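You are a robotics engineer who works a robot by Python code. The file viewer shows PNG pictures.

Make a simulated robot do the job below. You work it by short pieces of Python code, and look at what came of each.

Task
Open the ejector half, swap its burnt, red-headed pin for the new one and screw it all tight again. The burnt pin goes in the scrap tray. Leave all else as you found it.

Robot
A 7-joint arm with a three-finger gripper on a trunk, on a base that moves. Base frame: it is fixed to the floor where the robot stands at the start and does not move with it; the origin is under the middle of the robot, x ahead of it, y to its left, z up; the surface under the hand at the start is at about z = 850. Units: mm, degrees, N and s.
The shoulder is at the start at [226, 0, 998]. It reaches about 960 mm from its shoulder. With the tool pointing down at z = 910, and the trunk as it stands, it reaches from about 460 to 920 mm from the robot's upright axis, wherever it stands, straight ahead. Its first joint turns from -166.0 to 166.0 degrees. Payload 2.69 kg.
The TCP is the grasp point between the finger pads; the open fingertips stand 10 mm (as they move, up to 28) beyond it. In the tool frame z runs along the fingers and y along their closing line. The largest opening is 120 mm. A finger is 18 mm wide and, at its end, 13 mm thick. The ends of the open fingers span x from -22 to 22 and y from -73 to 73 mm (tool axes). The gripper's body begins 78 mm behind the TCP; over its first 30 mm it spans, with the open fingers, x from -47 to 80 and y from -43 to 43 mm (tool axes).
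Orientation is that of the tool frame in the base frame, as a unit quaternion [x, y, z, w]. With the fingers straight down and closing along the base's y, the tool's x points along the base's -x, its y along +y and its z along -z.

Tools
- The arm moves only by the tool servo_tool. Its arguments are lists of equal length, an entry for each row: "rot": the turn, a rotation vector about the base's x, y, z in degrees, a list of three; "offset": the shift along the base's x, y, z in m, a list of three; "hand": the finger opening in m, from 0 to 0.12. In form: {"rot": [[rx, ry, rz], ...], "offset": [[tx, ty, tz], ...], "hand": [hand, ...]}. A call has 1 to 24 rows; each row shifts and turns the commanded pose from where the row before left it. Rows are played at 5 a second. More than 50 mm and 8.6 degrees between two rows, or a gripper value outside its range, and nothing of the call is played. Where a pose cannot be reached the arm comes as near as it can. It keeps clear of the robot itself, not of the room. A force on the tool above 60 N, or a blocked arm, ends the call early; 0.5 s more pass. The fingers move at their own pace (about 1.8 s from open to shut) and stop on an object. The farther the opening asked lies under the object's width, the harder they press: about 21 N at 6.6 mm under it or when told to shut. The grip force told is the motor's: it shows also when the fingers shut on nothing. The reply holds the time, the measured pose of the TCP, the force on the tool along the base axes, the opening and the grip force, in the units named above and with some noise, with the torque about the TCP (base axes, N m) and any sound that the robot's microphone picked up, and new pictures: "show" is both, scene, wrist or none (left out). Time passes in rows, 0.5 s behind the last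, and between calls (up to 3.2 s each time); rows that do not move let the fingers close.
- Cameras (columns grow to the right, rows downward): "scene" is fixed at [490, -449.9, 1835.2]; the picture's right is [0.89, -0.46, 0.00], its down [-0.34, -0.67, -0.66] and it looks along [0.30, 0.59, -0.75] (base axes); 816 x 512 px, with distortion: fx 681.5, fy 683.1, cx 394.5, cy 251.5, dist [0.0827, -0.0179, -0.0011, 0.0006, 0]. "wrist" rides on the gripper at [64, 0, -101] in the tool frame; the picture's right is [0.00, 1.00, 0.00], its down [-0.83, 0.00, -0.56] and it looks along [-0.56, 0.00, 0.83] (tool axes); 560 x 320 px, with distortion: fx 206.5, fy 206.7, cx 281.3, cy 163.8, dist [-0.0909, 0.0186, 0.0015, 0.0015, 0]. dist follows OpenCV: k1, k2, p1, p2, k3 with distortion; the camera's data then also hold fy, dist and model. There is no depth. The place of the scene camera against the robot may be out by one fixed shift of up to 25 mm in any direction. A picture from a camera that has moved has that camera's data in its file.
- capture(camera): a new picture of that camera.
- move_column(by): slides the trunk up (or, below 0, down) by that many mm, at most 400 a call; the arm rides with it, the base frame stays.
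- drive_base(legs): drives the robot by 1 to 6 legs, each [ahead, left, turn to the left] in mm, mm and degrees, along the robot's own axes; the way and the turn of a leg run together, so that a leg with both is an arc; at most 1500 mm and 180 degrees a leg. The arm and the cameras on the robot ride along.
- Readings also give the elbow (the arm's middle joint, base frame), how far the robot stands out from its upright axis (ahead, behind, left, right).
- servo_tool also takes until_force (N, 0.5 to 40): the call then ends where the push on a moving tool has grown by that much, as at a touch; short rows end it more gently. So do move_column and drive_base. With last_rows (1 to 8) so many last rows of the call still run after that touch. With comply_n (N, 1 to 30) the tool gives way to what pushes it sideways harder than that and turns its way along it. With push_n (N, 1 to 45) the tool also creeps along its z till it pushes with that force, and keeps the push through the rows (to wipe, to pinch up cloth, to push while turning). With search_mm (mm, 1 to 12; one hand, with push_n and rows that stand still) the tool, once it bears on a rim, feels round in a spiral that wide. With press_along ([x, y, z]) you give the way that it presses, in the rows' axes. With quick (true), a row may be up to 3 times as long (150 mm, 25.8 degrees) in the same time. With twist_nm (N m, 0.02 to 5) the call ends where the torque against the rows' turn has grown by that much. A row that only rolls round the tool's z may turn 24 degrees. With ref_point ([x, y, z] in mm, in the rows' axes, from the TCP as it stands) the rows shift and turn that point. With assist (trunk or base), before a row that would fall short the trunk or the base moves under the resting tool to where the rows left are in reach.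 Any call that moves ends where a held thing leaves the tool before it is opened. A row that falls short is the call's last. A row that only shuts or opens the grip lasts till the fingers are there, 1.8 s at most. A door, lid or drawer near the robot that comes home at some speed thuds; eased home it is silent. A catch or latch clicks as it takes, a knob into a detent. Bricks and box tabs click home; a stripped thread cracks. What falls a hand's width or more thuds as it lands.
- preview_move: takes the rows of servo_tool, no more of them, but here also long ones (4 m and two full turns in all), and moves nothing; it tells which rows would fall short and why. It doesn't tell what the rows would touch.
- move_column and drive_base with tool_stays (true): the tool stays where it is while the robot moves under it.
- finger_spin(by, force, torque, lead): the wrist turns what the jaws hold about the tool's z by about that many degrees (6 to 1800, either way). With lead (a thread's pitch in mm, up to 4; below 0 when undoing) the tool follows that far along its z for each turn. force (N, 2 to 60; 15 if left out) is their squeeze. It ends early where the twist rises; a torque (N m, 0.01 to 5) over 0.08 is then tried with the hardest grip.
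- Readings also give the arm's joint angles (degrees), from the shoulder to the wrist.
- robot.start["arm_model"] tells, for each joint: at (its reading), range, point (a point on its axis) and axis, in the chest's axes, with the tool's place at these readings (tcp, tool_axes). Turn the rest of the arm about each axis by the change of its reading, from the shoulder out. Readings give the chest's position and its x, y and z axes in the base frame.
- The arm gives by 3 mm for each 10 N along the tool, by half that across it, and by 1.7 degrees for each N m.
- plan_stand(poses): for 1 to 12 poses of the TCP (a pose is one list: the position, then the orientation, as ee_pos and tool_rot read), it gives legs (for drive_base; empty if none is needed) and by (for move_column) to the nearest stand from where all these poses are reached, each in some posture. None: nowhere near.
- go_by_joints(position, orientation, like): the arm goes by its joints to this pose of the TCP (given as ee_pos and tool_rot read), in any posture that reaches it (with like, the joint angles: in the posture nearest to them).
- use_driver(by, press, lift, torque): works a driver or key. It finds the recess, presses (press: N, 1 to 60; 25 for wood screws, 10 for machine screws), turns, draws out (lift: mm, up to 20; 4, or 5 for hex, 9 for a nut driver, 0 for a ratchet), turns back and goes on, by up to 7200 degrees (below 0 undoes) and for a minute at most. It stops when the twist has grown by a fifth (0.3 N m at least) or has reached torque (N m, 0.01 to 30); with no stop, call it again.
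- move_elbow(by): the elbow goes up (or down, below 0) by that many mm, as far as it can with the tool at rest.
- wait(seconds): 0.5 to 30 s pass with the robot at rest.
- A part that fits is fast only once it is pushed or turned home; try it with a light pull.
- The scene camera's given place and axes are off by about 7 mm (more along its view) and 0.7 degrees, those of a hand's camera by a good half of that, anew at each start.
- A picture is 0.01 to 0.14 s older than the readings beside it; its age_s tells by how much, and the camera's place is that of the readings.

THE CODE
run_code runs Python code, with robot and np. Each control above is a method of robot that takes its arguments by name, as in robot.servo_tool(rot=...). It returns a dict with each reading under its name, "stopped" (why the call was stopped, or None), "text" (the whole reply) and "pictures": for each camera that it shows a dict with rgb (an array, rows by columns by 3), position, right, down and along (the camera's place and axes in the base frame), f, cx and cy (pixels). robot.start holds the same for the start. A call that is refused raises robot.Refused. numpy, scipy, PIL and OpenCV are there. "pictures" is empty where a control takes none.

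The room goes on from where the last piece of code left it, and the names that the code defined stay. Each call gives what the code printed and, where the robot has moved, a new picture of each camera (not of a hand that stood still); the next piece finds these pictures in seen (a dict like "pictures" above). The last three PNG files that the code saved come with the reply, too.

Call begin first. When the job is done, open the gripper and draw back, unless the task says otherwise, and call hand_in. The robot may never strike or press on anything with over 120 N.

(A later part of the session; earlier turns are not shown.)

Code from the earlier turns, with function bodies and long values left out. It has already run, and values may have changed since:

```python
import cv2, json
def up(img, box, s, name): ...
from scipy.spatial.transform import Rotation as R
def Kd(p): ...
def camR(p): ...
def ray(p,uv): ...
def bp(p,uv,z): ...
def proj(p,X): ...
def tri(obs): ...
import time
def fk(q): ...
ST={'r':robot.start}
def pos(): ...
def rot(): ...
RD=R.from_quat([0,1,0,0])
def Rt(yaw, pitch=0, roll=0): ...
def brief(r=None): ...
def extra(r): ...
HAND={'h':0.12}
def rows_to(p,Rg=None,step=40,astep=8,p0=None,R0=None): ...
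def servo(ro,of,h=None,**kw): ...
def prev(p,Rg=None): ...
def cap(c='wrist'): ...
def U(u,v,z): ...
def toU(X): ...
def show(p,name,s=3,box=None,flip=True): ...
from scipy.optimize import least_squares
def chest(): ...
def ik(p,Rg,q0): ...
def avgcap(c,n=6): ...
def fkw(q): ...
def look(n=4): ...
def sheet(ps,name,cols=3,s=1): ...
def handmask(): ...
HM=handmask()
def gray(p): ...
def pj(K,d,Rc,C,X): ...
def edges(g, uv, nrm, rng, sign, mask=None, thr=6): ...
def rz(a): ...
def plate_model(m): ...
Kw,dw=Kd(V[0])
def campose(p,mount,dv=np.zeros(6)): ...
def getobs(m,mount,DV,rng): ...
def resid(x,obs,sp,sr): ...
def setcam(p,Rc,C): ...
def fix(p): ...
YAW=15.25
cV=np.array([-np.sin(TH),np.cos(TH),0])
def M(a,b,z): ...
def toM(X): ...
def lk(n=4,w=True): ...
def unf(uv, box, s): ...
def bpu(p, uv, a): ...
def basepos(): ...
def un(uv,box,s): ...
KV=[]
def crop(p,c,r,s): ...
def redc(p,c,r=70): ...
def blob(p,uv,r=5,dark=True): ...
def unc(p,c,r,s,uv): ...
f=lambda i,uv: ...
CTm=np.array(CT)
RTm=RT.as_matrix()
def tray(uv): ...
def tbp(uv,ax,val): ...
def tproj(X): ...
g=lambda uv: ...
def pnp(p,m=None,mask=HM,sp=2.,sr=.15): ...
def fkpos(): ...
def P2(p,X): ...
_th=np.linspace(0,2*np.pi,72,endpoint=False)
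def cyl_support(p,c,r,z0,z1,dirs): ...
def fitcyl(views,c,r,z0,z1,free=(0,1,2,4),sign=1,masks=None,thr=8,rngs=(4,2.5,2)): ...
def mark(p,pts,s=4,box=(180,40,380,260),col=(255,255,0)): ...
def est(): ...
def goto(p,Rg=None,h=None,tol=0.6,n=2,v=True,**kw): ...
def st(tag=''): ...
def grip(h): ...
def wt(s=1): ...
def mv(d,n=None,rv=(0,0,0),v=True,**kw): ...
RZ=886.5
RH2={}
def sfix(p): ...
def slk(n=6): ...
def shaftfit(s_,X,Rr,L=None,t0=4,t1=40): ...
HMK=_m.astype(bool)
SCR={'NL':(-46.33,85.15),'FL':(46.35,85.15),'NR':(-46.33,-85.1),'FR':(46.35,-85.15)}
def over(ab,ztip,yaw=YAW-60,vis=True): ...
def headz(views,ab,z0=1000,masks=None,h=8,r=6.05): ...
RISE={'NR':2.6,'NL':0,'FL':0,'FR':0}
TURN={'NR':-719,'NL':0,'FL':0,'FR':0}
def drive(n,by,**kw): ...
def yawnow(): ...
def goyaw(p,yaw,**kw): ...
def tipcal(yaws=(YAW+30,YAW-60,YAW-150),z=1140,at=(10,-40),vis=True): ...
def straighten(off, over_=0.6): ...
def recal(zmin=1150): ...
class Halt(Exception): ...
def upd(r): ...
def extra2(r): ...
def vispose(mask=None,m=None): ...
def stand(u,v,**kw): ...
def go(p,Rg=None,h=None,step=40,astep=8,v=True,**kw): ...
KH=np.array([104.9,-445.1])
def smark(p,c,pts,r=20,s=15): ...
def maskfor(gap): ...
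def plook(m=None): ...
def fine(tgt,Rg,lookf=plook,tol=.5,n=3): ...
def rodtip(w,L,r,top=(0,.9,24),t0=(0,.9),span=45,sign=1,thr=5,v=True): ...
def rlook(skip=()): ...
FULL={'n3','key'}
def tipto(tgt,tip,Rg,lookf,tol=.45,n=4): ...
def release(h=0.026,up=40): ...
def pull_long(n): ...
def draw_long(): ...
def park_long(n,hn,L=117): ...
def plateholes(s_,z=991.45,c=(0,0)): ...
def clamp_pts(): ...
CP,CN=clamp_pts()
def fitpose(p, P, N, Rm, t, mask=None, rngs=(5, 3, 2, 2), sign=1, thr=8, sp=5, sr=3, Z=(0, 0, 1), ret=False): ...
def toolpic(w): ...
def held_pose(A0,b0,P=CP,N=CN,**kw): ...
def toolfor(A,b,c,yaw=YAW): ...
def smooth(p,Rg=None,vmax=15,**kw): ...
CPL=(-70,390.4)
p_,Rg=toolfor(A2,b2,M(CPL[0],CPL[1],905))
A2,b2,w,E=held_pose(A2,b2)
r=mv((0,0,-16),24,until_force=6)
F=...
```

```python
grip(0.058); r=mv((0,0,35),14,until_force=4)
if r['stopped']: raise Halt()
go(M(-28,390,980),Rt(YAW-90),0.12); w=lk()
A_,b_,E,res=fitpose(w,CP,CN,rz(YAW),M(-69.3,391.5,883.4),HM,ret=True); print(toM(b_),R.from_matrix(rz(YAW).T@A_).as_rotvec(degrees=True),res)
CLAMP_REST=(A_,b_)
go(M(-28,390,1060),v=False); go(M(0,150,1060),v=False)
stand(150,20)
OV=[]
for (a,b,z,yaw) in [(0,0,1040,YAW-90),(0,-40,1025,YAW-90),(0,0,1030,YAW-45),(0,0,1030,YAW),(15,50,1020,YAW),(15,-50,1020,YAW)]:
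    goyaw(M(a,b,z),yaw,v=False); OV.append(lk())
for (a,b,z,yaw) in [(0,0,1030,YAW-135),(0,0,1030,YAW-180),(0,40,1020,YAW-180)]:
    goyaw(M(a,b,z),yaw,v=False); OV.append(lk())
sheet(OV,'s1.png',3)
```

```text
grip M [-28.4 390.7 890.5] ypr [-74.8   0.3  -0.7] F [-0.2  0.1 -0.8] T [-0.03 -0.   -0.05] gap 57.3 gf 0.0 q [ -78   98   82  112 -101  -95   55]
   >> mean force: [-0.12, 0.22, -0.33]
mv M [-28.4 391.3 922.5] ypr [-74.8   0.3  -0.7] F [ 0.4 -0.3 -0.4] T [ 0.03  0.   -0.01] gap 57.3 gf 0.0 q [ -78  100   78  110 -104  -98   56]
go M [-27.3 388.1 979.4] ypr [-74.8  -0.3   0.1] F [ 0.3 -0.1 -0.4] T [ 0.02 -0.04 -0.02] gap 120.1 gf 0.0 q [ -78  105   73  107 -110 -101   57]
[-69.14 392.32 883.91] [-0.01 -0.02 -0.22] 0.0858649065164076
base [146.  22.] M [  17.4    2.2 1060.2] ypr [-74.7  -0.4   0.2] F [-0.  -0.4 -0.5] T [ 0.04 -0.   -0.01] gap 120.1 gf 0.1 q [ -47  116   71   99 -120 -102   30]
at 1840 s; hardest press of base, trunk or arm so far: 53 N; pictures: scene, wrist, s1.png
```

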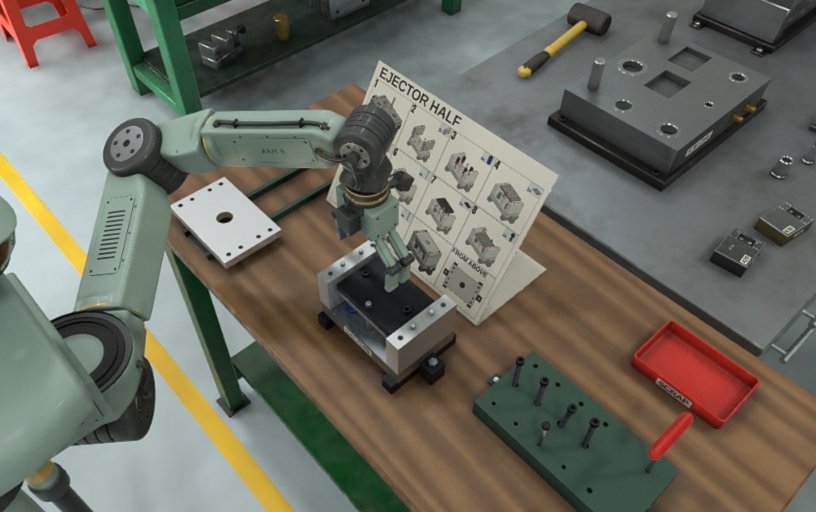

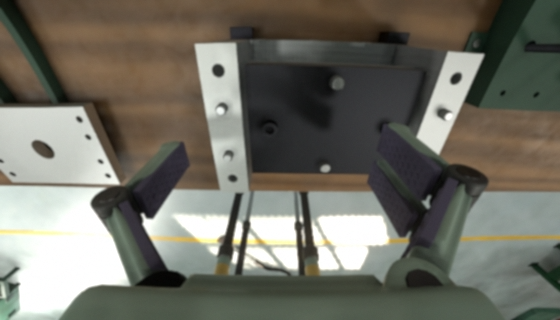

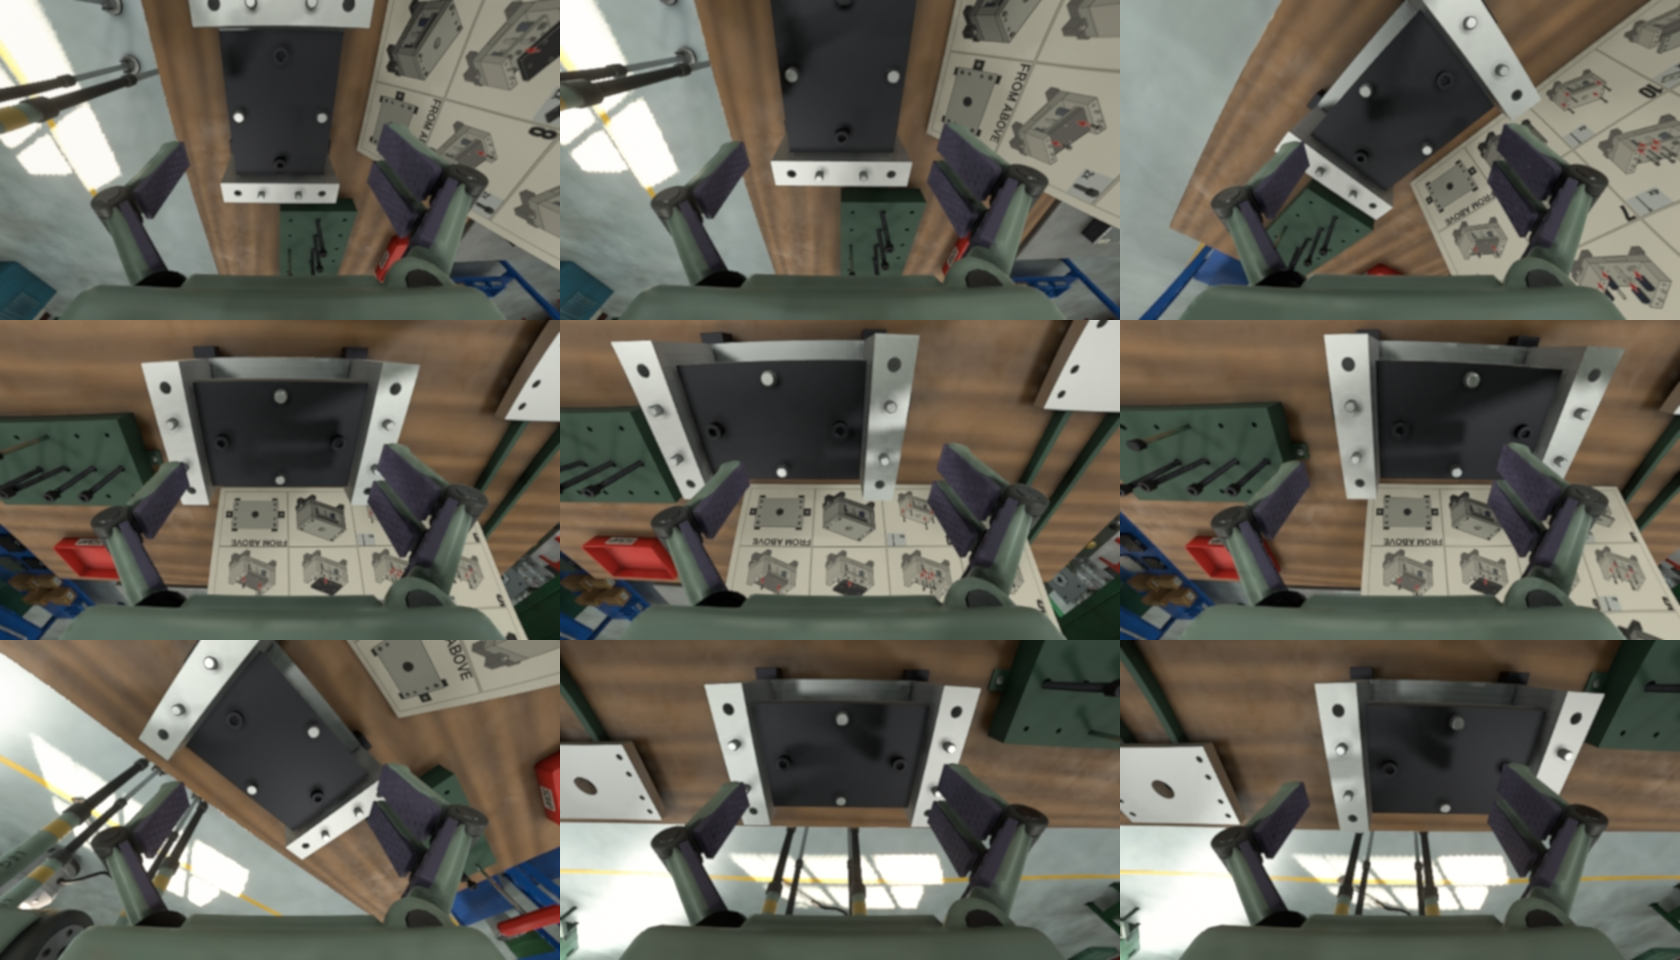

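```python
def spacer_pts(bi=71.0,bo=98.8,a=63.4,r_=4.1):
    P=[];N=[]
    for sv in (-1,1):
        for t in np.linspace(-.95,.95,26):
            P.append([t*a,sv*bo,0]);N.append([0,-sv,0]); P.append([t*a,sv*bi,0]);N.append([0,sv,0])
        for su in (-1,1):
            for t in np.linspace(bi+3,bo-3,7): P.append([su*a,sv*t,0]);N.append([-su,0,0])
            for th in np.linspace(0,2*np.pi,12,endpoint=False): P.append([su*46.35+r_*np.cos(th),sv*85.1+r_*np.sin(th),0]);N.append([np.cos(th),np.sin(th),0])
    return np.array(P),np.array(N)
SP,SN=spacer_pts()
for p in OV:
    A,b,E,res=fitpose(p,SP,SN,rz(YAW),M(0,0,974.4),HM,ret=True,sr=.15,rngs=(3,2,2)); print(toM(b),R.from_matrix(rz(YAW).T@A).as_rotvec(degrees=True),len(E),round(res,2))
def bright(p,g=.6,m=120):
    q=dict(p); q['rgb']=(np.clip(p['rgb']/m,0,1)**g*255).astype(np.uint8); return q
sheet([crop(bright(OV[i]),(281,110),100,4) for i in (1,3,6,7)],'s1.png',2)
```

```text
[ -0.33   0.   975.  ] [-0.14 -0.37 -0.02] 136 0.22
[ -0.26   0.21 974.73] [-0.51 -0.36  0.02] 90 0.08
[  0.24  -0.69 974.8 ] [-0.35 -0.16 -0.06] 117 0.11
[  0.1    0.14 975.38] [-0.16 -0.26 -0.05] 136 0.1
[ -0.33  -0.39 975.  ] [-0.28 -0.25 -0.02] 163 0.12
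[ -0.42  -0.69 973.54] [-0.01 -0.06 -0.06] 136 0.07
[ -0.81  -0.06 974.86] [-0.15  0.06 -0.  ] 119 0.1
[ -0.51  -0.81 974.5 ] [-0.1  -0.07  0.03] 135 0.09
[ -0.27  -0.58 974.97] [-0.03  0.05  0.02] 133 0.12
at 1840 s; hardest press of base, trunk or arm so far: 53 N; pictures: s1.png
```

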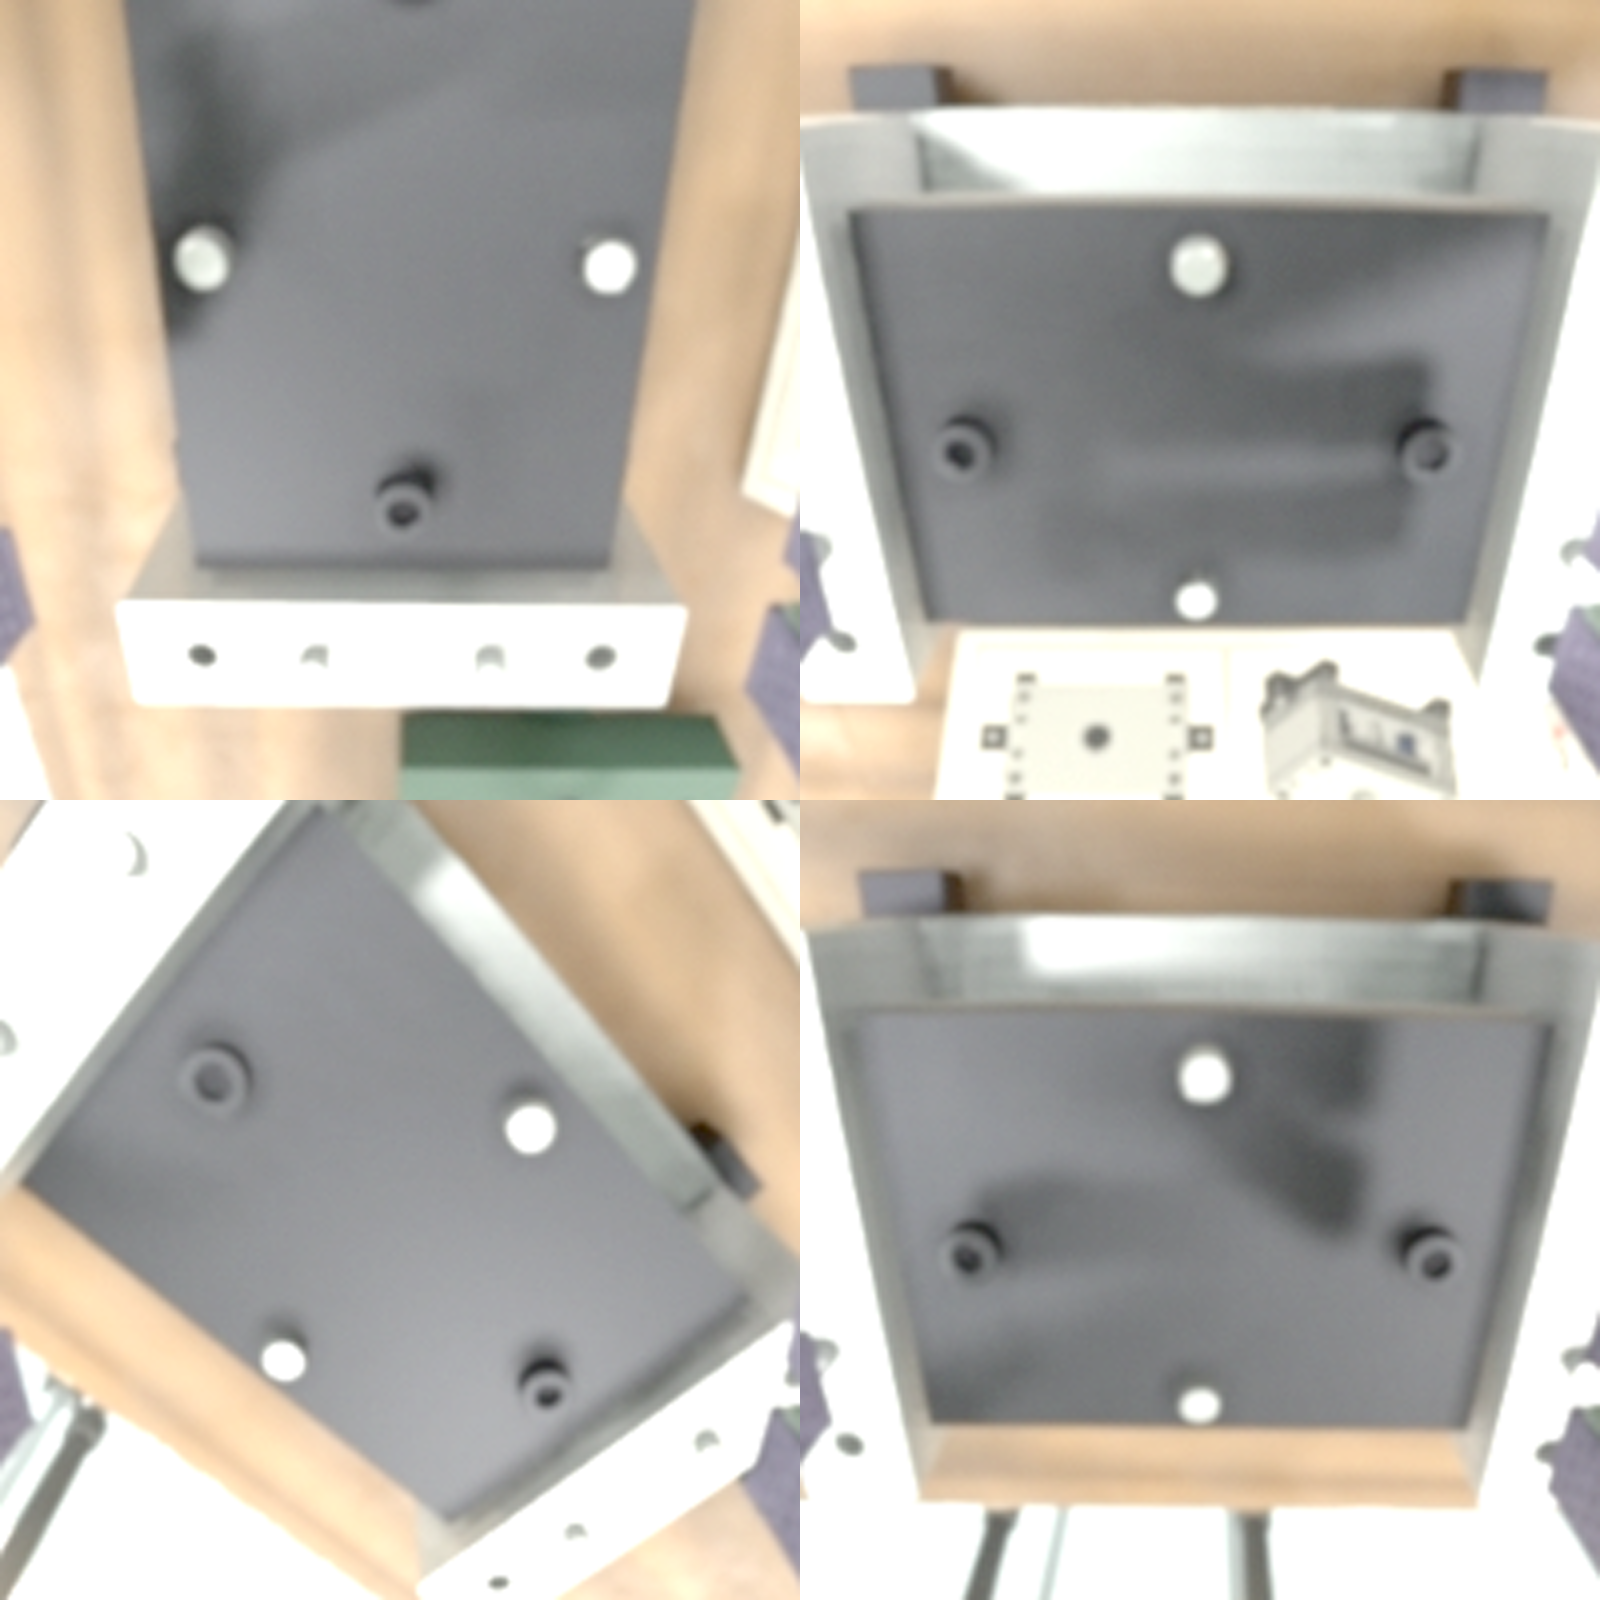

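```python
SZ=974.8
def reg(p,P,N,Rm,t,mask,sp=1.,sr=.12,rngs=(3,2,2),**kw):
    A,b,E,res=fitpose(p,P,N,Rm,t,mask,ret=True,sp=sp,sr=sr,rngs=rngs,**kw)
    Q=Rm@A.T; Rc=Q@camR(p); C=t+Q@(np.array(p['position'])-b)
    return setcam(p,Rc,C),len(E),res
OC=[reg(p,SP,SN,rz(YAW),M(0,0,SZ),HM)[0] for p in OV]
def slook():
    w_=lk(3); mk=maskfor(ST['r']['finger_gap']); mk[60:200,270:294]=False
    wc,n,res=reg(w_,SP,SN,rz(YAW),M(0,0,SZ),mk); Rtool=camR(wc)@RTm.T; Xv=wc['position']-Rtool@CTm
    if n<30 or res>.3 or np.linalg.norm(Xv-est())>2.5: print('  (vision rejected)',n,res); return w_,est(),rot(),mk
    return wc,Xv,R.from_matrix(Rtool),mk
def q4(k,uv):
    i=(1,3,6,7)[k]; return (OC[i],unc(OC[i],(281,110),100,4,(uv[0]%800,uv[1]%800)))
for n,o in [('scrR',[q4(0,(403,510)),q4(1,(961,455)),q4(2,(547,1393)),q4(3,(1436,1264))]),('scrL',[q4(1,(1431,453)),q4(2,(213,1082)),q4(3,(969,1257))]),
 ('pilN',[q4(0,(201,262)),q4(1,(1198,268)),q4(2,(284,1361)),q4(3,(1199,1406))]),('pilF',[q4(0,(610,267)),q4(1,(1196,602)),q4(2,(531,1129)),q4(3,(1205,1079))]),
 ('NR',[q4(0,(197,568)),q4(1,(850,212)),q4(2,(447,1522)),q4(3,(1467,1428))]),('FR',[q4(0,(609,569)),q4(1,(928,622)),q4(2,(752,1298)),q4(3,(1553,1025))]),('NL',[q4(1,(1549,215)),q4(2,(20,1182)),q4(3,(931,1422))]),('FL',[q4(1,(1466,625)),q4(3,(853,1015))])]:
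    X,e=tri(o); print(n,toM(X),np.abs(e).max())
sheet([crop(OC[i],P2(OC[i],M(a,b,SZ+3))[0],18,10) for i,a,b in [(4,-20,85),(4,20,85),(4,-20,-85),(5,-20,85),(8,20,85),(8,20,-85)]],'s1.png',3)
```

```text
scrR [  0.27 -50.16 970.46] 0.4
scrL [ -0.16  50.3  969.46] 0.2
pilN [-37.28  -0.07 970.03] 0.4
pilF [ 37.4   -0.13 970.57] 0.5
NR [-47.45 -67.82 963.09] 0.7
FR [ 48.46 -68.07 962.82] 1.1
NL [-47.55  68.08 963.1 ] 0.3
FL [ 48.05  68.41 963.79] 0.3
at 1840 s; hardest press of base, trunk or arm so far: 53 N; pictures: s1.png
```

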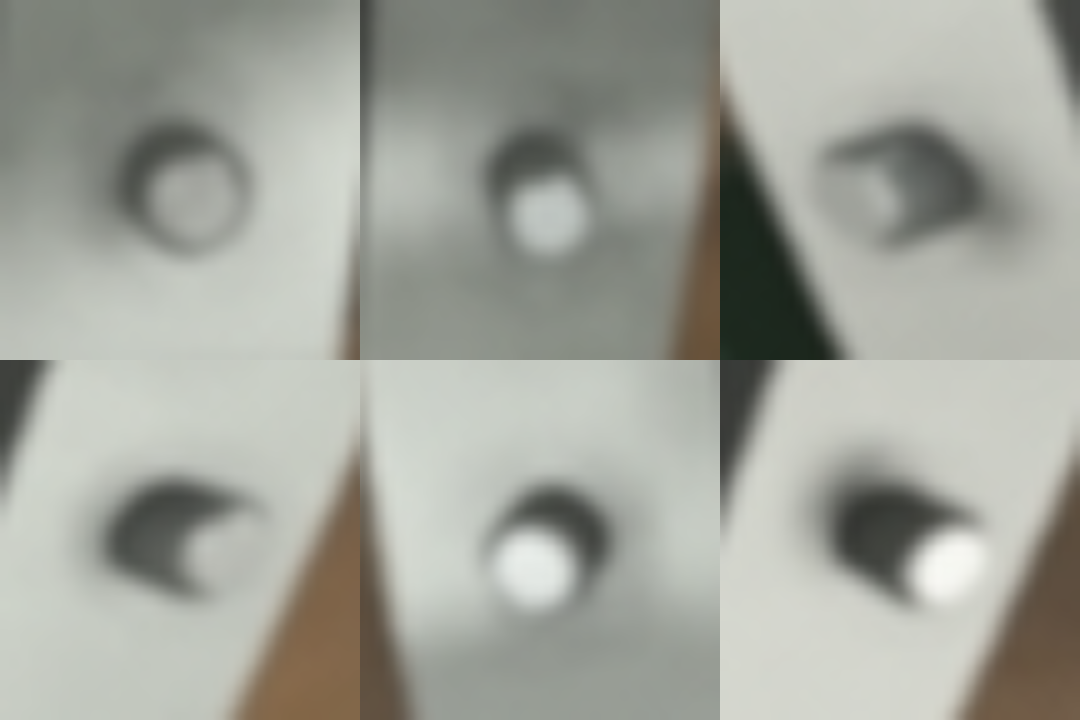

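```python
SCR['R']=(0,-50.2); SCR['L']=(0,50.25)
def redimg(p):
    im=p['rgb'].astype(float); return 200*(im[...,0]-im[...,1])/(im[...,0]+im[...,1]+10)
def handle_pts(x,shape):
    r,l1,r2,l2=shape; P=[]
    for l,rr in ((-l2,r2),(-l1,r),(l1,r),(l2,r2)): P.append(np.c_[np.full(36,l),rr*np.cos(_th[::2]),rr*np.sin(_th[::2])])
    Q=rz(YAW+x[3])@R.from_euler('y',x[4],degrees=True).as_matrix()
    return np.vstack(P)@Q.T+M(*x[:3])
_dd=np.radians(np.r_[np.arange(0,360,10)]); D36=np.c_[np.cos(_dd),np.sin(_dd)]
def fit_handle(views,x0,shape=(8,37.5,3,45.5),fs=False):
    x=np.r_[x0,shape]
    for rng in (5,3,2,2):
        obs=[]
        for p in views:
            uv=P2(p,handle_pts(x[:5],x[5:])); hull=cv2.convexHull(uv.astype(np.float32))[:,0,:].astype(float)
            pts=[];ns=[]
            seg=np.roll(hull,-1,0)-hull; L=np.linalg.norm(seg,axis=1); cum=np.r_[0,np.cumsum(L)]
            for s in np.arange(0,cum[-1],3.):
                i=np.searchsorted(cum,s,side='right')-1; q=hull[i]+seg[i]*(s-cum[i])/L[i]; n=np.array([seg[i,1],-seg[i,0]])/L[i]
                n*=np.sign(n@(q-hull.mean(0))); pts.append(q);ns.append(n)
            pts=np.array(pts);ns=np.array(ns); E,ok=edges(redimg(p),pts,ns,rng,-1,None,10); obs.append((p,E[ok],ns[ok]))
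        def f(y):
            xx=y if fs else np.r_[y,x[5:]]; out=[]
            for p,E,ns in obs:
                uv=P2(p,handle_pts(xx[:5],xx[5:])); hull=cv2.convexHull((uv*100).astype(np.float32))
                out+= [cv2.pointPolygonTest(hull,(float(e[0]*100),float(e[1]*100)),True)/100 for e in E]
            return np.array(out)/.3
        y0=x if fs else x[:5]
        s=least_squares(lambda d:f(y0+d-1),np.ones(len(y0)),loss='soft_l1',diff_step=.02); y=y0+s.x-1
        x=y if fs else np.r_[y,x[5:]]
    return x,np.median(np.abs(s.fun))*.3
xk,e=fit_handle(KV[1:],[105.4,-445.2,997.5,0,0],fs=True); print(xk,e); HSHAPE=xk[5:]
def key_views():
    vs=[]
    for yaw,a,b in ((YAW-90,105,-425),(YAW,108,-445)):
        goyaw(M(a,b,1045),yaw,v=False); vs.append(rlook()[0])
    return vs
goyaw(M(0,-100,1080),YAW-90,v=False); HAND['h']=.06
stand(200,-260); go(M(105,-425,1080),v=False)
vs=key_views(); xk,e=fit_handle(vs,[105.4,-444,997.5,0,0],HSHAPE); print(xk,e)
```

```text
[ 105.05 -445.22  996.92    0.43   -1.04    8.4    38.85    2.99   44.54] 0.306655560844216
base [ 205. -259.] M [  55.8 -380.2 1080.6] ypr [-75.2  -0.1   0.2] F [-0.2  0.1 -0.4] T [0.   0.01 0.04] gap 120.1 gf 0.1 q [ -32  117   71   95 -119 -105   19]
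[ 105.3  -444.97  997.33   -0.1    -0.41    8.4    38.85    2.99   44.54] 0.3136754147144111
at 1851 s; hardest press of base, trunk or arm so far: 53 N; pictures: scene, wrist
```

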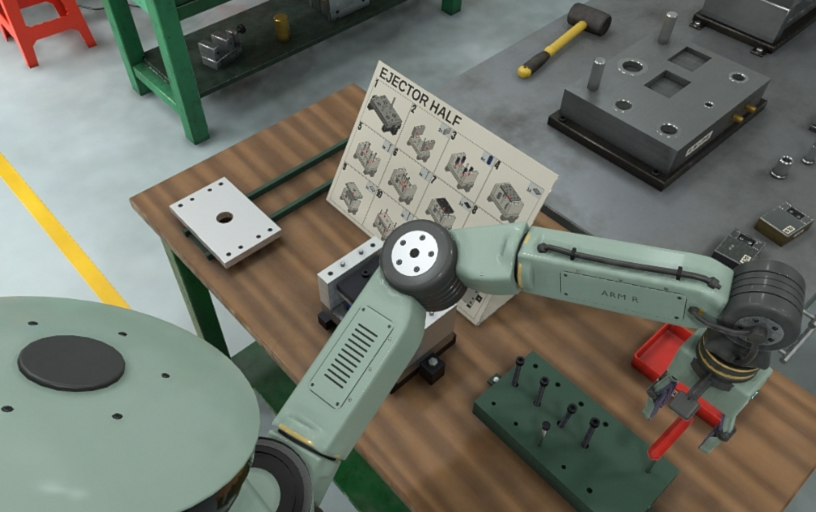

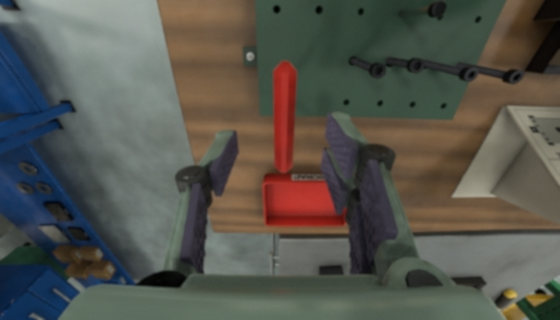

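```python
def pick_key(z=994):
    go(M(105.1,-445.1,1020),Rt(YAW),0.034,v=False); go(M(105.1,-445.1,z),step=10,v=False)
    wc,Xv,Rv,mk=fine(M(105.1,-445.1,z),Rt(YAW),rlook,tol=.5,n=4)
    grip(0.0)
    if not 14<ST['r']['finger_gap']<17: raise Halt()
    r=mv((0,0,45),9,until_force=8)
    if r['stopped']: raise Halt()
    return 139.3+(Xv[2]-996.7)
KL=pick_key(); TIP=np.array([0,0,KL]); print(KL)
go(M(105,-445,1135),Rt(YAW),v=False); go(M(40,-330,1140),v=False)
stand(140,30)
def tipcal(yaws=(YAW+20,YAW-60,YAW-140),z=None,at=(10,-40),lookf=None,t1=40):
    A=[];b=[];ee=[];ims=[]
    for yaw in yaws:
        goyaw(M(*at,z),yaw,v=False); wc,Xv,Rv,mk=lookf(); s_=slk(4)
        o,J,w,e=shaftfit(s_,Xv,Rv,t1=t1); A.append(np.r_[J,1]); b.append(o); ee.append((round(w,1),e)); ims.append(crop(s_,P2(s_,Xv+Rv.apply([0,0,KL-15]))[0],25,8))
    sol=np.linalg.lstsq(np.array(A),np.array(b),rcond=None)[0]; print('tip',sol,'w,ends',np.array(ee).tolist()); return sol,ims
def sklook():
    w_=lk(3); wc,n,res=reg(w_,SP,SN,rz(YAW),M(0,0,SZ),HMK); Rtool=camR(wc)@RTm.T; Xv=wc['position']-Rtool@CTm
    if n<30 or res>.3 or np.linalg.norm(Xv-est())>2.5: print('  (vision rejected)',n,res); return w_,est(),rot(),HMK
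    return wc,Xv,R.from_matrix(Rtool),HMK
go(M(-5,-20,1140),v=False)
sol,ims=tipcal(z=1112,at=(-5,-20),lookf=sklook,t1=25); sheet(ims,'s1.png',3)
```

```text
fine err [-0.07  0.92 -0.53] [0.17 0.13 0.13]
grip M [ 105.3 -443.7  993.3] ypr [15.3 -0.1 -0. ] F [-0.5  0.5 -0.2] T [0.01 0.02 0.02] gap 15.2 gf 20.9 q [ -20  111   82   88 -111  -98  -70]
   >> mean force: [-0.44, 0.09, 0.06]
mv M [ 105.4 -444.4 1039.3] ypr [15.3 -0.1 -0.1] F [-0.  -0.1 -0.4] T [0.   0.01 0.02] gap 15.2 gf 21.1 q [ -19  114   80   84 -113 -102  -69]
136.07412205704287
base [140.  24.] M [ -25.3  -47.2 1141.8] ypr [15.2  0.2  0.1] F [-0.5  0.2 -0.7] T [-0.   -0.01  0.  ] gap 15.2 gf 20.4 q [ -38  120   64   92 -124 -111  -67]
tip [ 0.57 -0.25 -0.1 ] w,ends [[-4.6, -5.75], [-3.9, -5.5], [-4.5, -5.5]]
at 1874 s; hardest press of base, trunk or arm so far: 53 N; pictures: scene, wrist, s1.png
```

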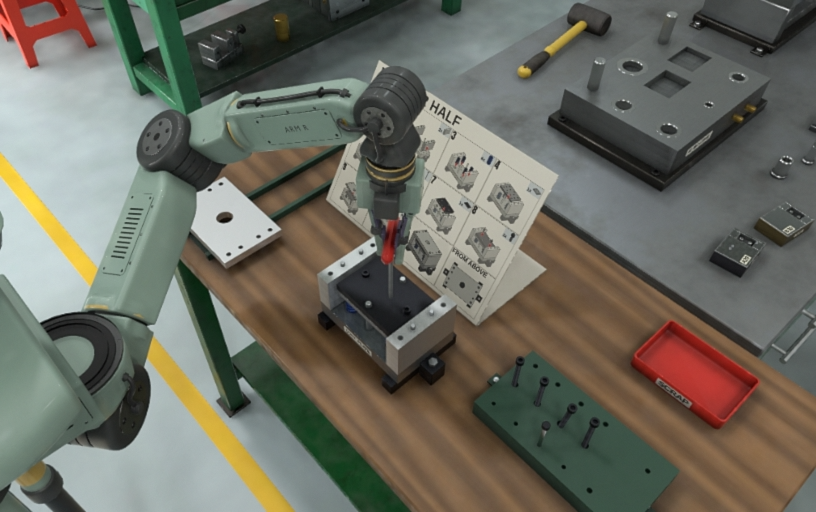

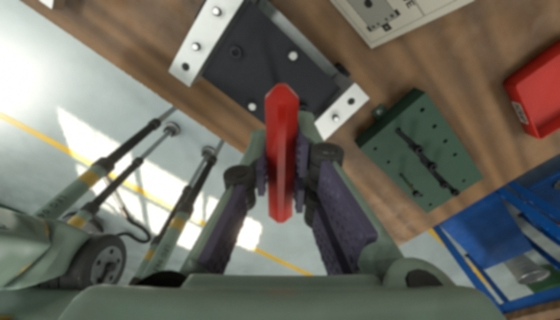

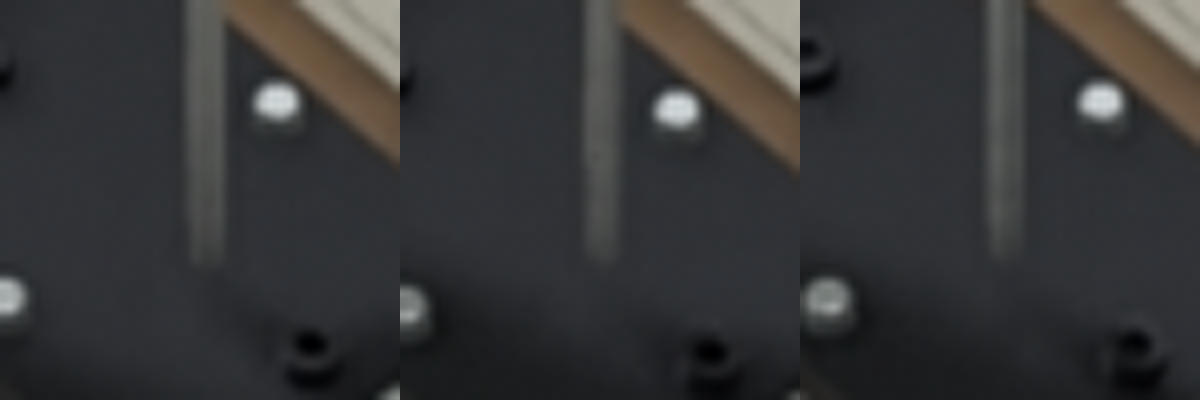

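```python
TIP[:2]=sol[:2]
RISE.update(R=0,L=0); TURN.update(R=0,L=0); HEAD0={'R':971,'L':971,'NL':999.4,'NR':999.4,'FL':999.4,'FR':999.4}
def drv(n,by,lookf,press=10,yaw=YAW-60,gapz=5,**kw):
    t0=time.time(); zt=HEAD0[n]+RISE[n]+gapz; tgt=M(*SCR[n],zt); Rg=Rt(yaw)
    p=toM(est()); zs=max(zt+8+KL,p[2]) 
    goyaw(M(*SCR[n],zs),yaw,v=False)
    tipto(tgt,TIP,Rg,lookf,tol=.7,n=3); st('start')
    if ST['r']['joint angles'][0]<-56: raise Halt()
    r=upd(robot.use_driver(by=by,press=press,lift=5,**kw)); st('drv'); extra2(r)
    TURN[n]+=r.get('turned',0); print(n,'turn',TURN[n],'tip z',round(est()[2]-KL,1),'wall',round(time.time()-t0))
    mv((0,0,zt+10-(est()[2]-KL)),4,v=False)
    return r
def recal2():
    goyaw(M(-5,-20,990+KL),YAW+20,v=False)
    sol,ims=tipcal(z=976+KL,at=(-5,-20),lookf=sklook,t1=25); TIP[:2]=sol[:2]; go(M(-5,-20,990+KL),v=False)
    return slk()
go(M(-5,-20,990+KL),v=False); S_in0=slk()
r=drv('R',-1800,sklook); RISE['R']=min(5,-TURN['R']/360*1.25); s_=recal2()
sheet([crop(bright(p),P2(p,M(*SCR['R'],970))[0],15,14) for p in (S_in0,s_)],'s1.png',2)
```

```text
tip err [0.44 0.18 0.2 ] [-0.21 -0.05 -0.4 ] tries 2
start M [   0.4  -50.3 1112.3] ypr [-44.4   0.1   0.1] F [-1.  -1.  -1.1] T [-0.   -0.01  0.  ] gap 15.2 gf 21.2 q [ -37  120   69   92 -122 -107   -5]
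drv M [  -0.5  -49.9 1112.1] ypr [82.4 -0.1 -0.1] F [ 0.6 -1.  -0.6] T [-0.01  0.04 -0.02] gap 15.2 gf 20.8 q [ -39  124   73   92 -126 -103 -129]
   >> turned: -787.0
R turn -787.0 tip z 976.0 wall 126
tip [ 2.34 -0.04 -0.03] w,ends [[-3.7, -5.0], [-2.8, -6.0], [-4.2, -6.0]]
at 1954 s; hardest press of base, trunk or arm so far: 53 N; pictures: scene, wrist, s1.png
```

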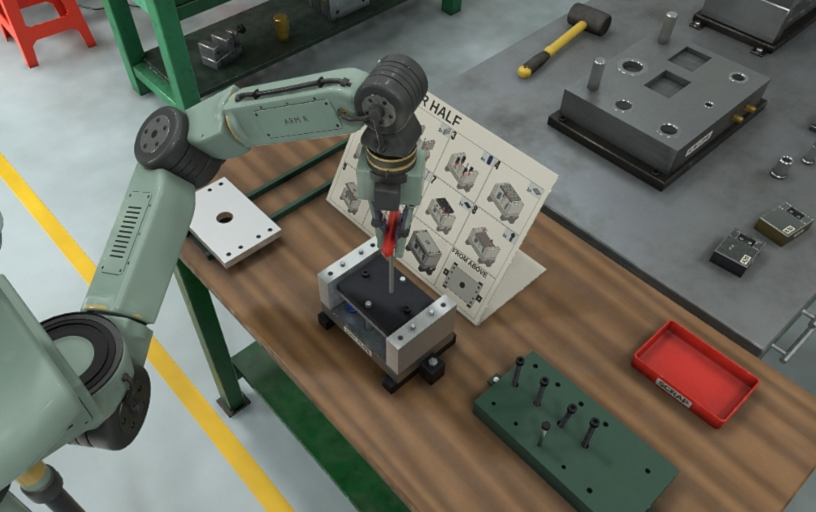

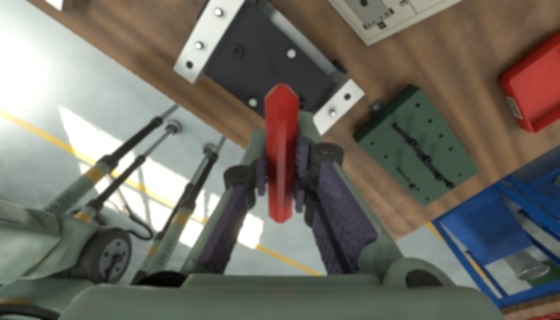

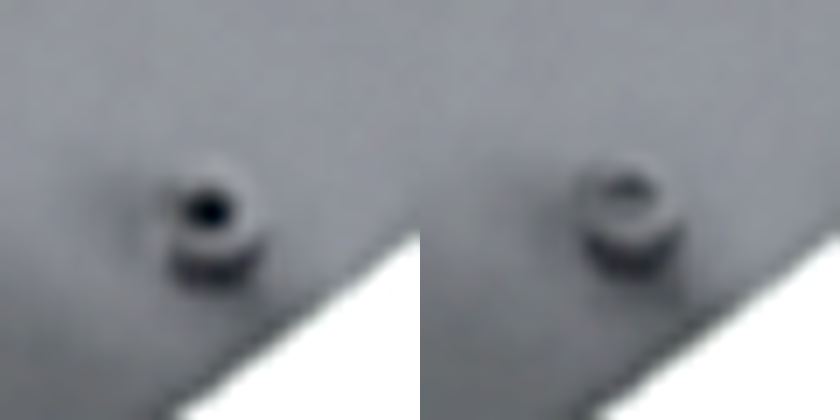

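```python
def straighten2(off,over_=None):
    ang=np.degrees(np.arctan2(off[1],off[0])); over_=over_ or (6.0 if abs(off[0])>abs(off[1]) else 4.5)
    best=None
    for sg in (1,-1):
        for yaw in np.arange(YAW-170,YAW+20,2.):
            o=Rt(yaw).apply([off[0],off[1],0]); c=sg*(o@cV)/np.linalg.norm(o)
            if best is None or c>best[0]: best=(c,sg,yaw)
    c,sg,yaw=best; goyaw(M(-25,sg*58,990+KL),yaw,v=False)
    fine(M(-25,sg*58,969+KL),Rt(yaw),sklook,tol=.8,n=2)
    L=71-3.2+over_-58
    mv((0,sg*L,0),10,until_force=8,v=False); wt(.5); mv((0,-sg*L,0),2,v=False); mv((0,0,21),v=False)
def recal2(lim=2.6):
    goyaw(M(-5,-20,990+KL),YAW+20,v=False)
    sol,ims=tipcal(z=976+KL,at=(-5,-20),lookf=sklook,t1=25); go(M(-5,-20,990+KL),v=False)
    if np.linalg.norm(sol[:2])>lim:
        straighten2(sol[:2]); goyaw(M(-5,-20,990+KL),YAW+20,v=False)
        sol,ims=tipcal(z=976+KL,at=(-5,-20),lookf=sklook,t1=25); go(M(-5,-20,990+KL),v=False)
    TIP[:2]=sol[:2]
    return slk()
ss=[S_in0,s_]
for i in range(2):
    if TURN['R']<-1750: break
    r=drv('R',-(1850+TURN['R']),sklook); RISE['R']=min(5,-TURN['R']/360*1.25); ss.append(recal2())
    if r['stopped']: break
sheet([crop(bright(p),P2(p,M(*SCR['R'],970))[0],15,12) for p in ss],'s1.png',len(ss))
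```

```text
tip err [-0.53 -0.45  0.07] [ 0.01  0.04 -0.07] tries 0
start M [  -0.5  -52.5 1114.6] ypr [-44.8   0.    0. ] F [ 0.5 -0.2 -0.5] T [0.   0.05 0.  ] gap 15.2 gf 21.1 q [ -37  120   69   91 -122 -107   -4]
drv M [  -1.8  -50.1 1113.1] ypr [93.5 -0.5 -0.5] F [-0.   0.3 -1.2] T [-0.01 -0.02  0.01] gap 15.2 gf 21.4 q [ -40  125   72   92 -126 -103 -140]
   >> turned: -392.0
R turn -1179.0 tip z 977.1 wall 99
tip [ 2.49 -0.24  0.2 ] w,ends [[-4.9, -5.75], [-3.1, 5.25], [-4.4, -6.0]]
  tip err [-0.58 -0.07 -0.02] [ 0.16 -0.19  0.01] tries 1
start M [   0.4  -52.7 1116.7] ypr [-44.9   0.1  -0.4] F [ 0.2  0.3 -1.2] T [-0.01  0.05  0.01] gap 15.2 gf 21.3 q [ -37  120   69   91 -122 -107   -4]
drv M [  -0.6  -50.4 1109.5] ypr [29.3 -0.6 -0. ] F [ 1.1 -0.4 -0.2] T [0.02 0.   0.  ] gap 15.2 gf 20.9 q [ -40  124   73   93 -126 -102  -76]
   >> turned: -670.0
R turn -1849.0 tip z 973.4 wall 107
tip [ 2.52 -0.03  0.  ] w,ends [[-4.3, -5.25], [-2.3, 4.25], [-4.2, 4.5]]
at 2088 s; hardest press of base, trunk or arm so far: 53 N; pictures: scene, wrist, s1.png
```

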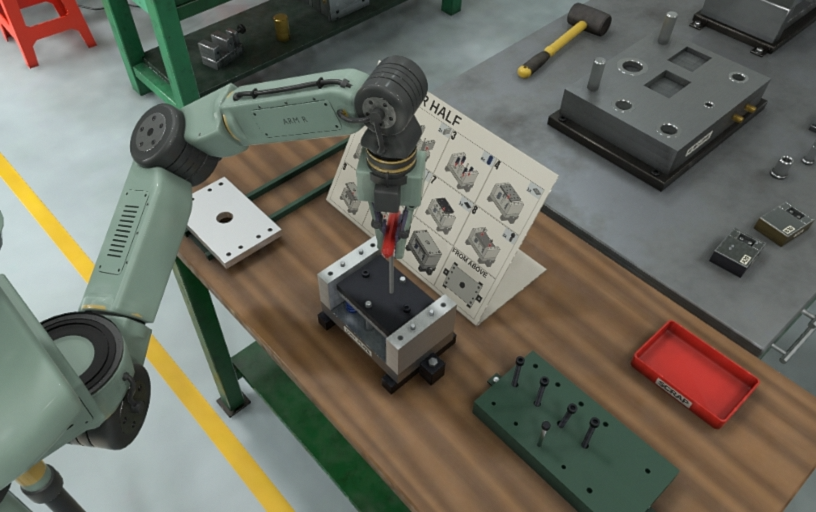

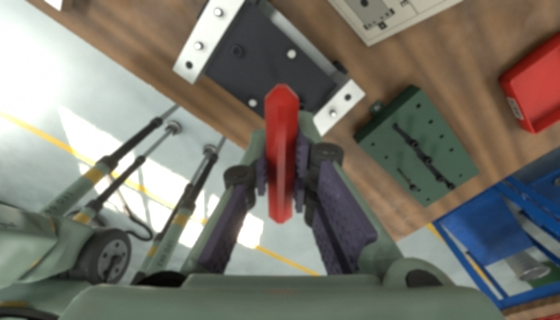

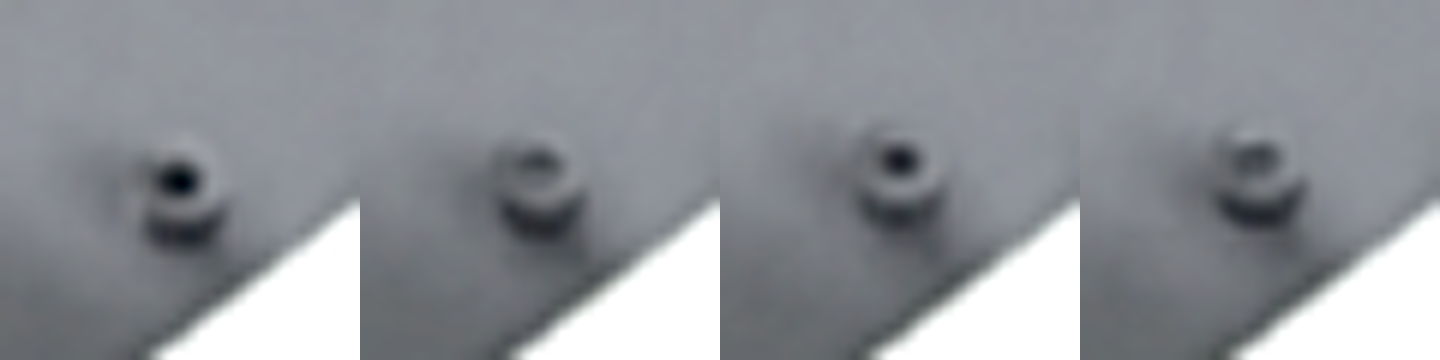

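```python
RISE['R']=4.3
ss=[S_in0]
for i in range(3):
    if TURN['L']<-1650: break
    r=drv('L',-(1750+TURN['L']),sklook); RISE['L']=min(4.3,-TURN['L']/360*1.25); ss.append(recal2())
    if r['stopped']: break
sheet([crop(bright(p),P2(p,M(*SCR['L'],970))[0],15,12) for p in ss],'s1.png',len(ss))
```

```text
tip err [-0.01  0.03  0.  ] [ 0.21 -0.22 -0.28] tries 1
start M [   1.    47.4 1112.6] ypr [-44.5   0.   -0.3] F [ 0.3 -0.5 -0.7] T [ 0.   -0.03  0.02] gap 15.2 gf 21.1 q [ -52  119   67   95 -122 -108    6]
drv M [   1.2   51.5 1116. ] ypr [91.5 -0.4  0.4] F [ 0.6  0.3 -1.2] T [-0.01  0.   -0.03] gap 15.2 gf 21.2 q [ -54  125   71   95 -127 -103 -126]
   >> turned: -797.0
L turn -797.0 tip z 979.9 wall 157
tip [ 4.38  1.79 -0.91] w,ends [[-1.5, -4.25], [-2.4, 2.75], [-4.1, 4.25]]
  fine err [-0.28 -0.34 -0.24] [ 0.16  0.01 -0.2 ]
wait M [ -25.3   72.5 1105.1] ypr [-52.6  -0.4  -0.3] F [-0.7 -1.4  0.4] T [-0.24  0.01  0.01] gap 15.2 gf 21.1 q [ -58  116   63  102 -123 -107   13]
   >> mean force: [0.4, -1.91, -0.12]
tip [ 0.78 -1.71 -0.58] w,ends [[-3.9, -5.5], [-3.0, -5.5], [-2.1, 3.0]]
  tip err [ 0.23 -0.62  0.17] [ 0.17 -0.02  0.3 ] tries 0
start M [   1.8   49.3 1115.2] ypr [-45.2   0.1  -0.1] F [ 0.3 -0.3 -0.8] T [ 0.02  0.03 -0.01] gap 15.2 gf 20.5 q [ -52  118   66   95 -122 -108    6]
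drv M [  -0.1   50.6 1117.9] ypr [88.9  0.2  0.5] F [ 0.  -0.3 -0.5] T [-0.   -0.04  0.01] gap 15.2 gf 20.6 q [ -55  125   71   95 -128 -103 -124]
   >> turned: -756.0
L turn -1553.0 tip z 981.9 wall 126
tip [ 4.81 -0.3   0.18] w,ends [[-4.7, -4.75], [-3.0, -6.0], [-4.2, 1.25]]
  fine err [-0.37  1.27 -0.13] [ 0.17  0.2  -0.24]
wait M [ -26.4   74.8 1105. ] ypr [-78.6  -0.6   0.2] F [-0.8 -1.8 -0.3] T [-0.2  -0.03 -0.05] gap 15.2 gf 20.4 q [ -58  116   63  102 -123 -108   38]
   >> mean force: [-0.36, -1.7, 0.16]
tip [-1.02  0.37 -0.05] w,ends [[-3.8, 2.5], [-3.9, 3.5], [-4.2, -5.5]]
  tip err [0.26 0.19 0.29] [0.16 0.15 0.09] tries 1
start M [  -1.8   50.4 1117.7] ypr [-44.9  -0.1   0. ] F [-0.5  0.  -0.5] T [-0.02 -0.    0.  ] gap 15.2 gf 21.1 q [ -53  120   67   96 -123 -107    6]
drv M [  -1.1   48.5 1113.5] ypr [6.8 0.4 0.5] F [-0.2  0.1 -1.5] T [-0.03  0.01 -0.01] gap 15.2 gf 21.0 q [ -54  124   71   96 -127 -103  -42]
   >> turned: -196.0
L turn -1749.0 tip z 977.4 wall 55
tip [ 0.17 -0.01  0.11] w,ends [[-4.6, 6.0], [-3.1, 6.0], [-4.4, -5.25]]
at 2318 s; hardest press of base, trunk or arm so far: 53 N; pictures: scene, wrist, s1.png
```

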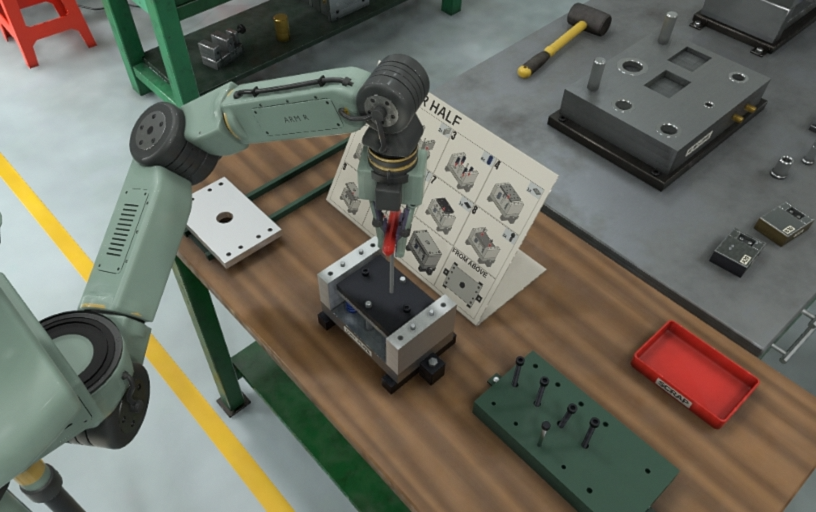

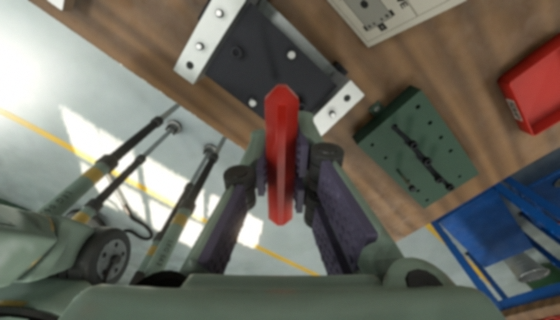

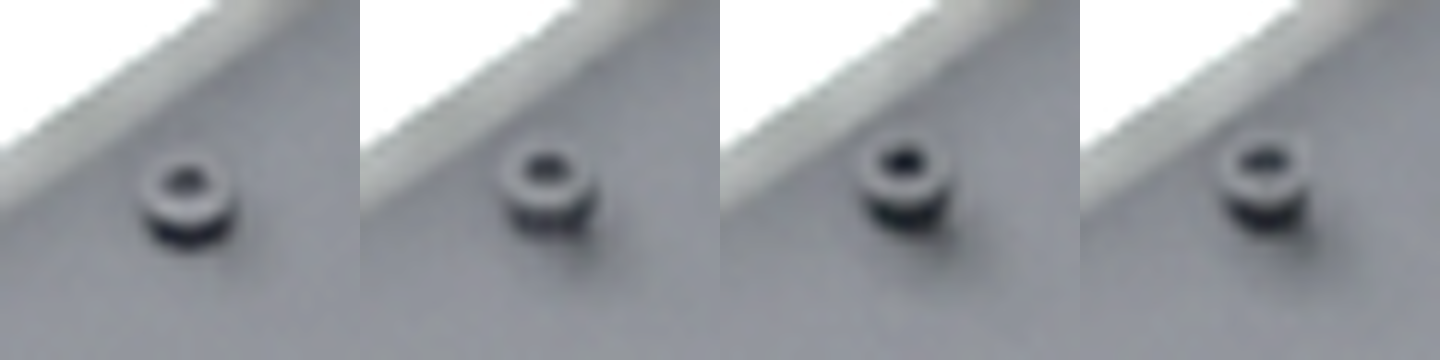

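```python
RISE['L']=4.3
def rklook():
    w_=lk(3); mk=HMK.copy(); P=[];E=[]
    for n,X in RH2.items():
        if n in FULL: continue
        uv=P2(w_,M(*X))[0]
        if not(10<uv[0]<550 and 8<uv[1]<265) or not mk[int(uv[1]),int(uv[0])]: continue
        b=blob(w_,uv,7)
        if b is not None and np.linalg.norm(b-uv)<2.5: P.append(M(*X));E.append(b)
    if len(P)<3: print('  (few holes)'); return w_,est(),rot(),mk
    P=np.array(P);E=np.array(E)
    s=least_squares(lambda d:np.r_[((pj(Kw,dw,*campose(w_,np.zeros(6),d),P)-E)/.2).ravel(),d[:3]/.8,d[3:]/.08],np.zeros(6),loss='soft_l1')
    Rc,C=campose(w_,np.zeros(6),s.x); Rtool=Rc@RTm.T; Xv=C-Rtool@CTm
    if np.linalg.norm(Xv-est())>2.5: print('  (vision rejected)'); return w_,est(),rot(),mk
    return setcam(w_,Rc,C),Xv,R.from_matrix(Rtool),mk
def put_key(zs=1145):
    p=toM(est()); go(M(p[0],p[1],max(p[2],zs)),v=False); goyaw(M(0,-70,zs),YAW,v=False)
    stand(200,-260); go(M(KH[0],KH[1],zs-10),Rt(YAW),v=False); go(M(KH[0],KH[1],1045),Rt(YAW),v=False)
    tipto(M(*KH,RZ+5),TIP,Rt(YAW),rklook,tol=.6)
    r=mv((0,0,-12),12,until_force=3)
    if r['stopped']: raise Halt()
    r=mv((0,0,-30),24,until_force=3); print('tip z',est()[2]-KL)
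    if est()[2]-KL>861: raise Halt()
    grip(0.04); mv((0,0,60))
put_key()
```

```text
base [ 203. -256.] M [  62.2 -350.3 1144.5] ypr [15.1  0.4  0.3] F [ 0.   0.4 -0.3] T [ 0.02 -0.04 -0.03] gap 15.2 gf 21.0 q [ -33  122   69   86 -123 -110  -64]
  tip err [ 0.11 -0.35  0.3 ] [0.03 0.03 0.19] tries 2
mv M [ 106.1 -444.8 1022.9] ypr [15.1  0.   0. ] F [-0.2  0.5  0. ] T [0.   0.01 0.03] gap 15.2 gf 20.7 q [ -19  114   83   84 -114  -99  -68]
   >> stopped in row 12: the force on the tool changed by as much as was asked; 
Traceback (most recent call last):
  File "code76", line 26, in <module>
    put_key()
    ~~~~~~~^^
  File "code76", line 22, in put_key
    if r['stopped']: raise Halt()
                     ^^^^^^^^^^^^
Halt
at 2335 s; hardest press of base, trunk or arm so far: 53 N; pictures: scene, wrist
```

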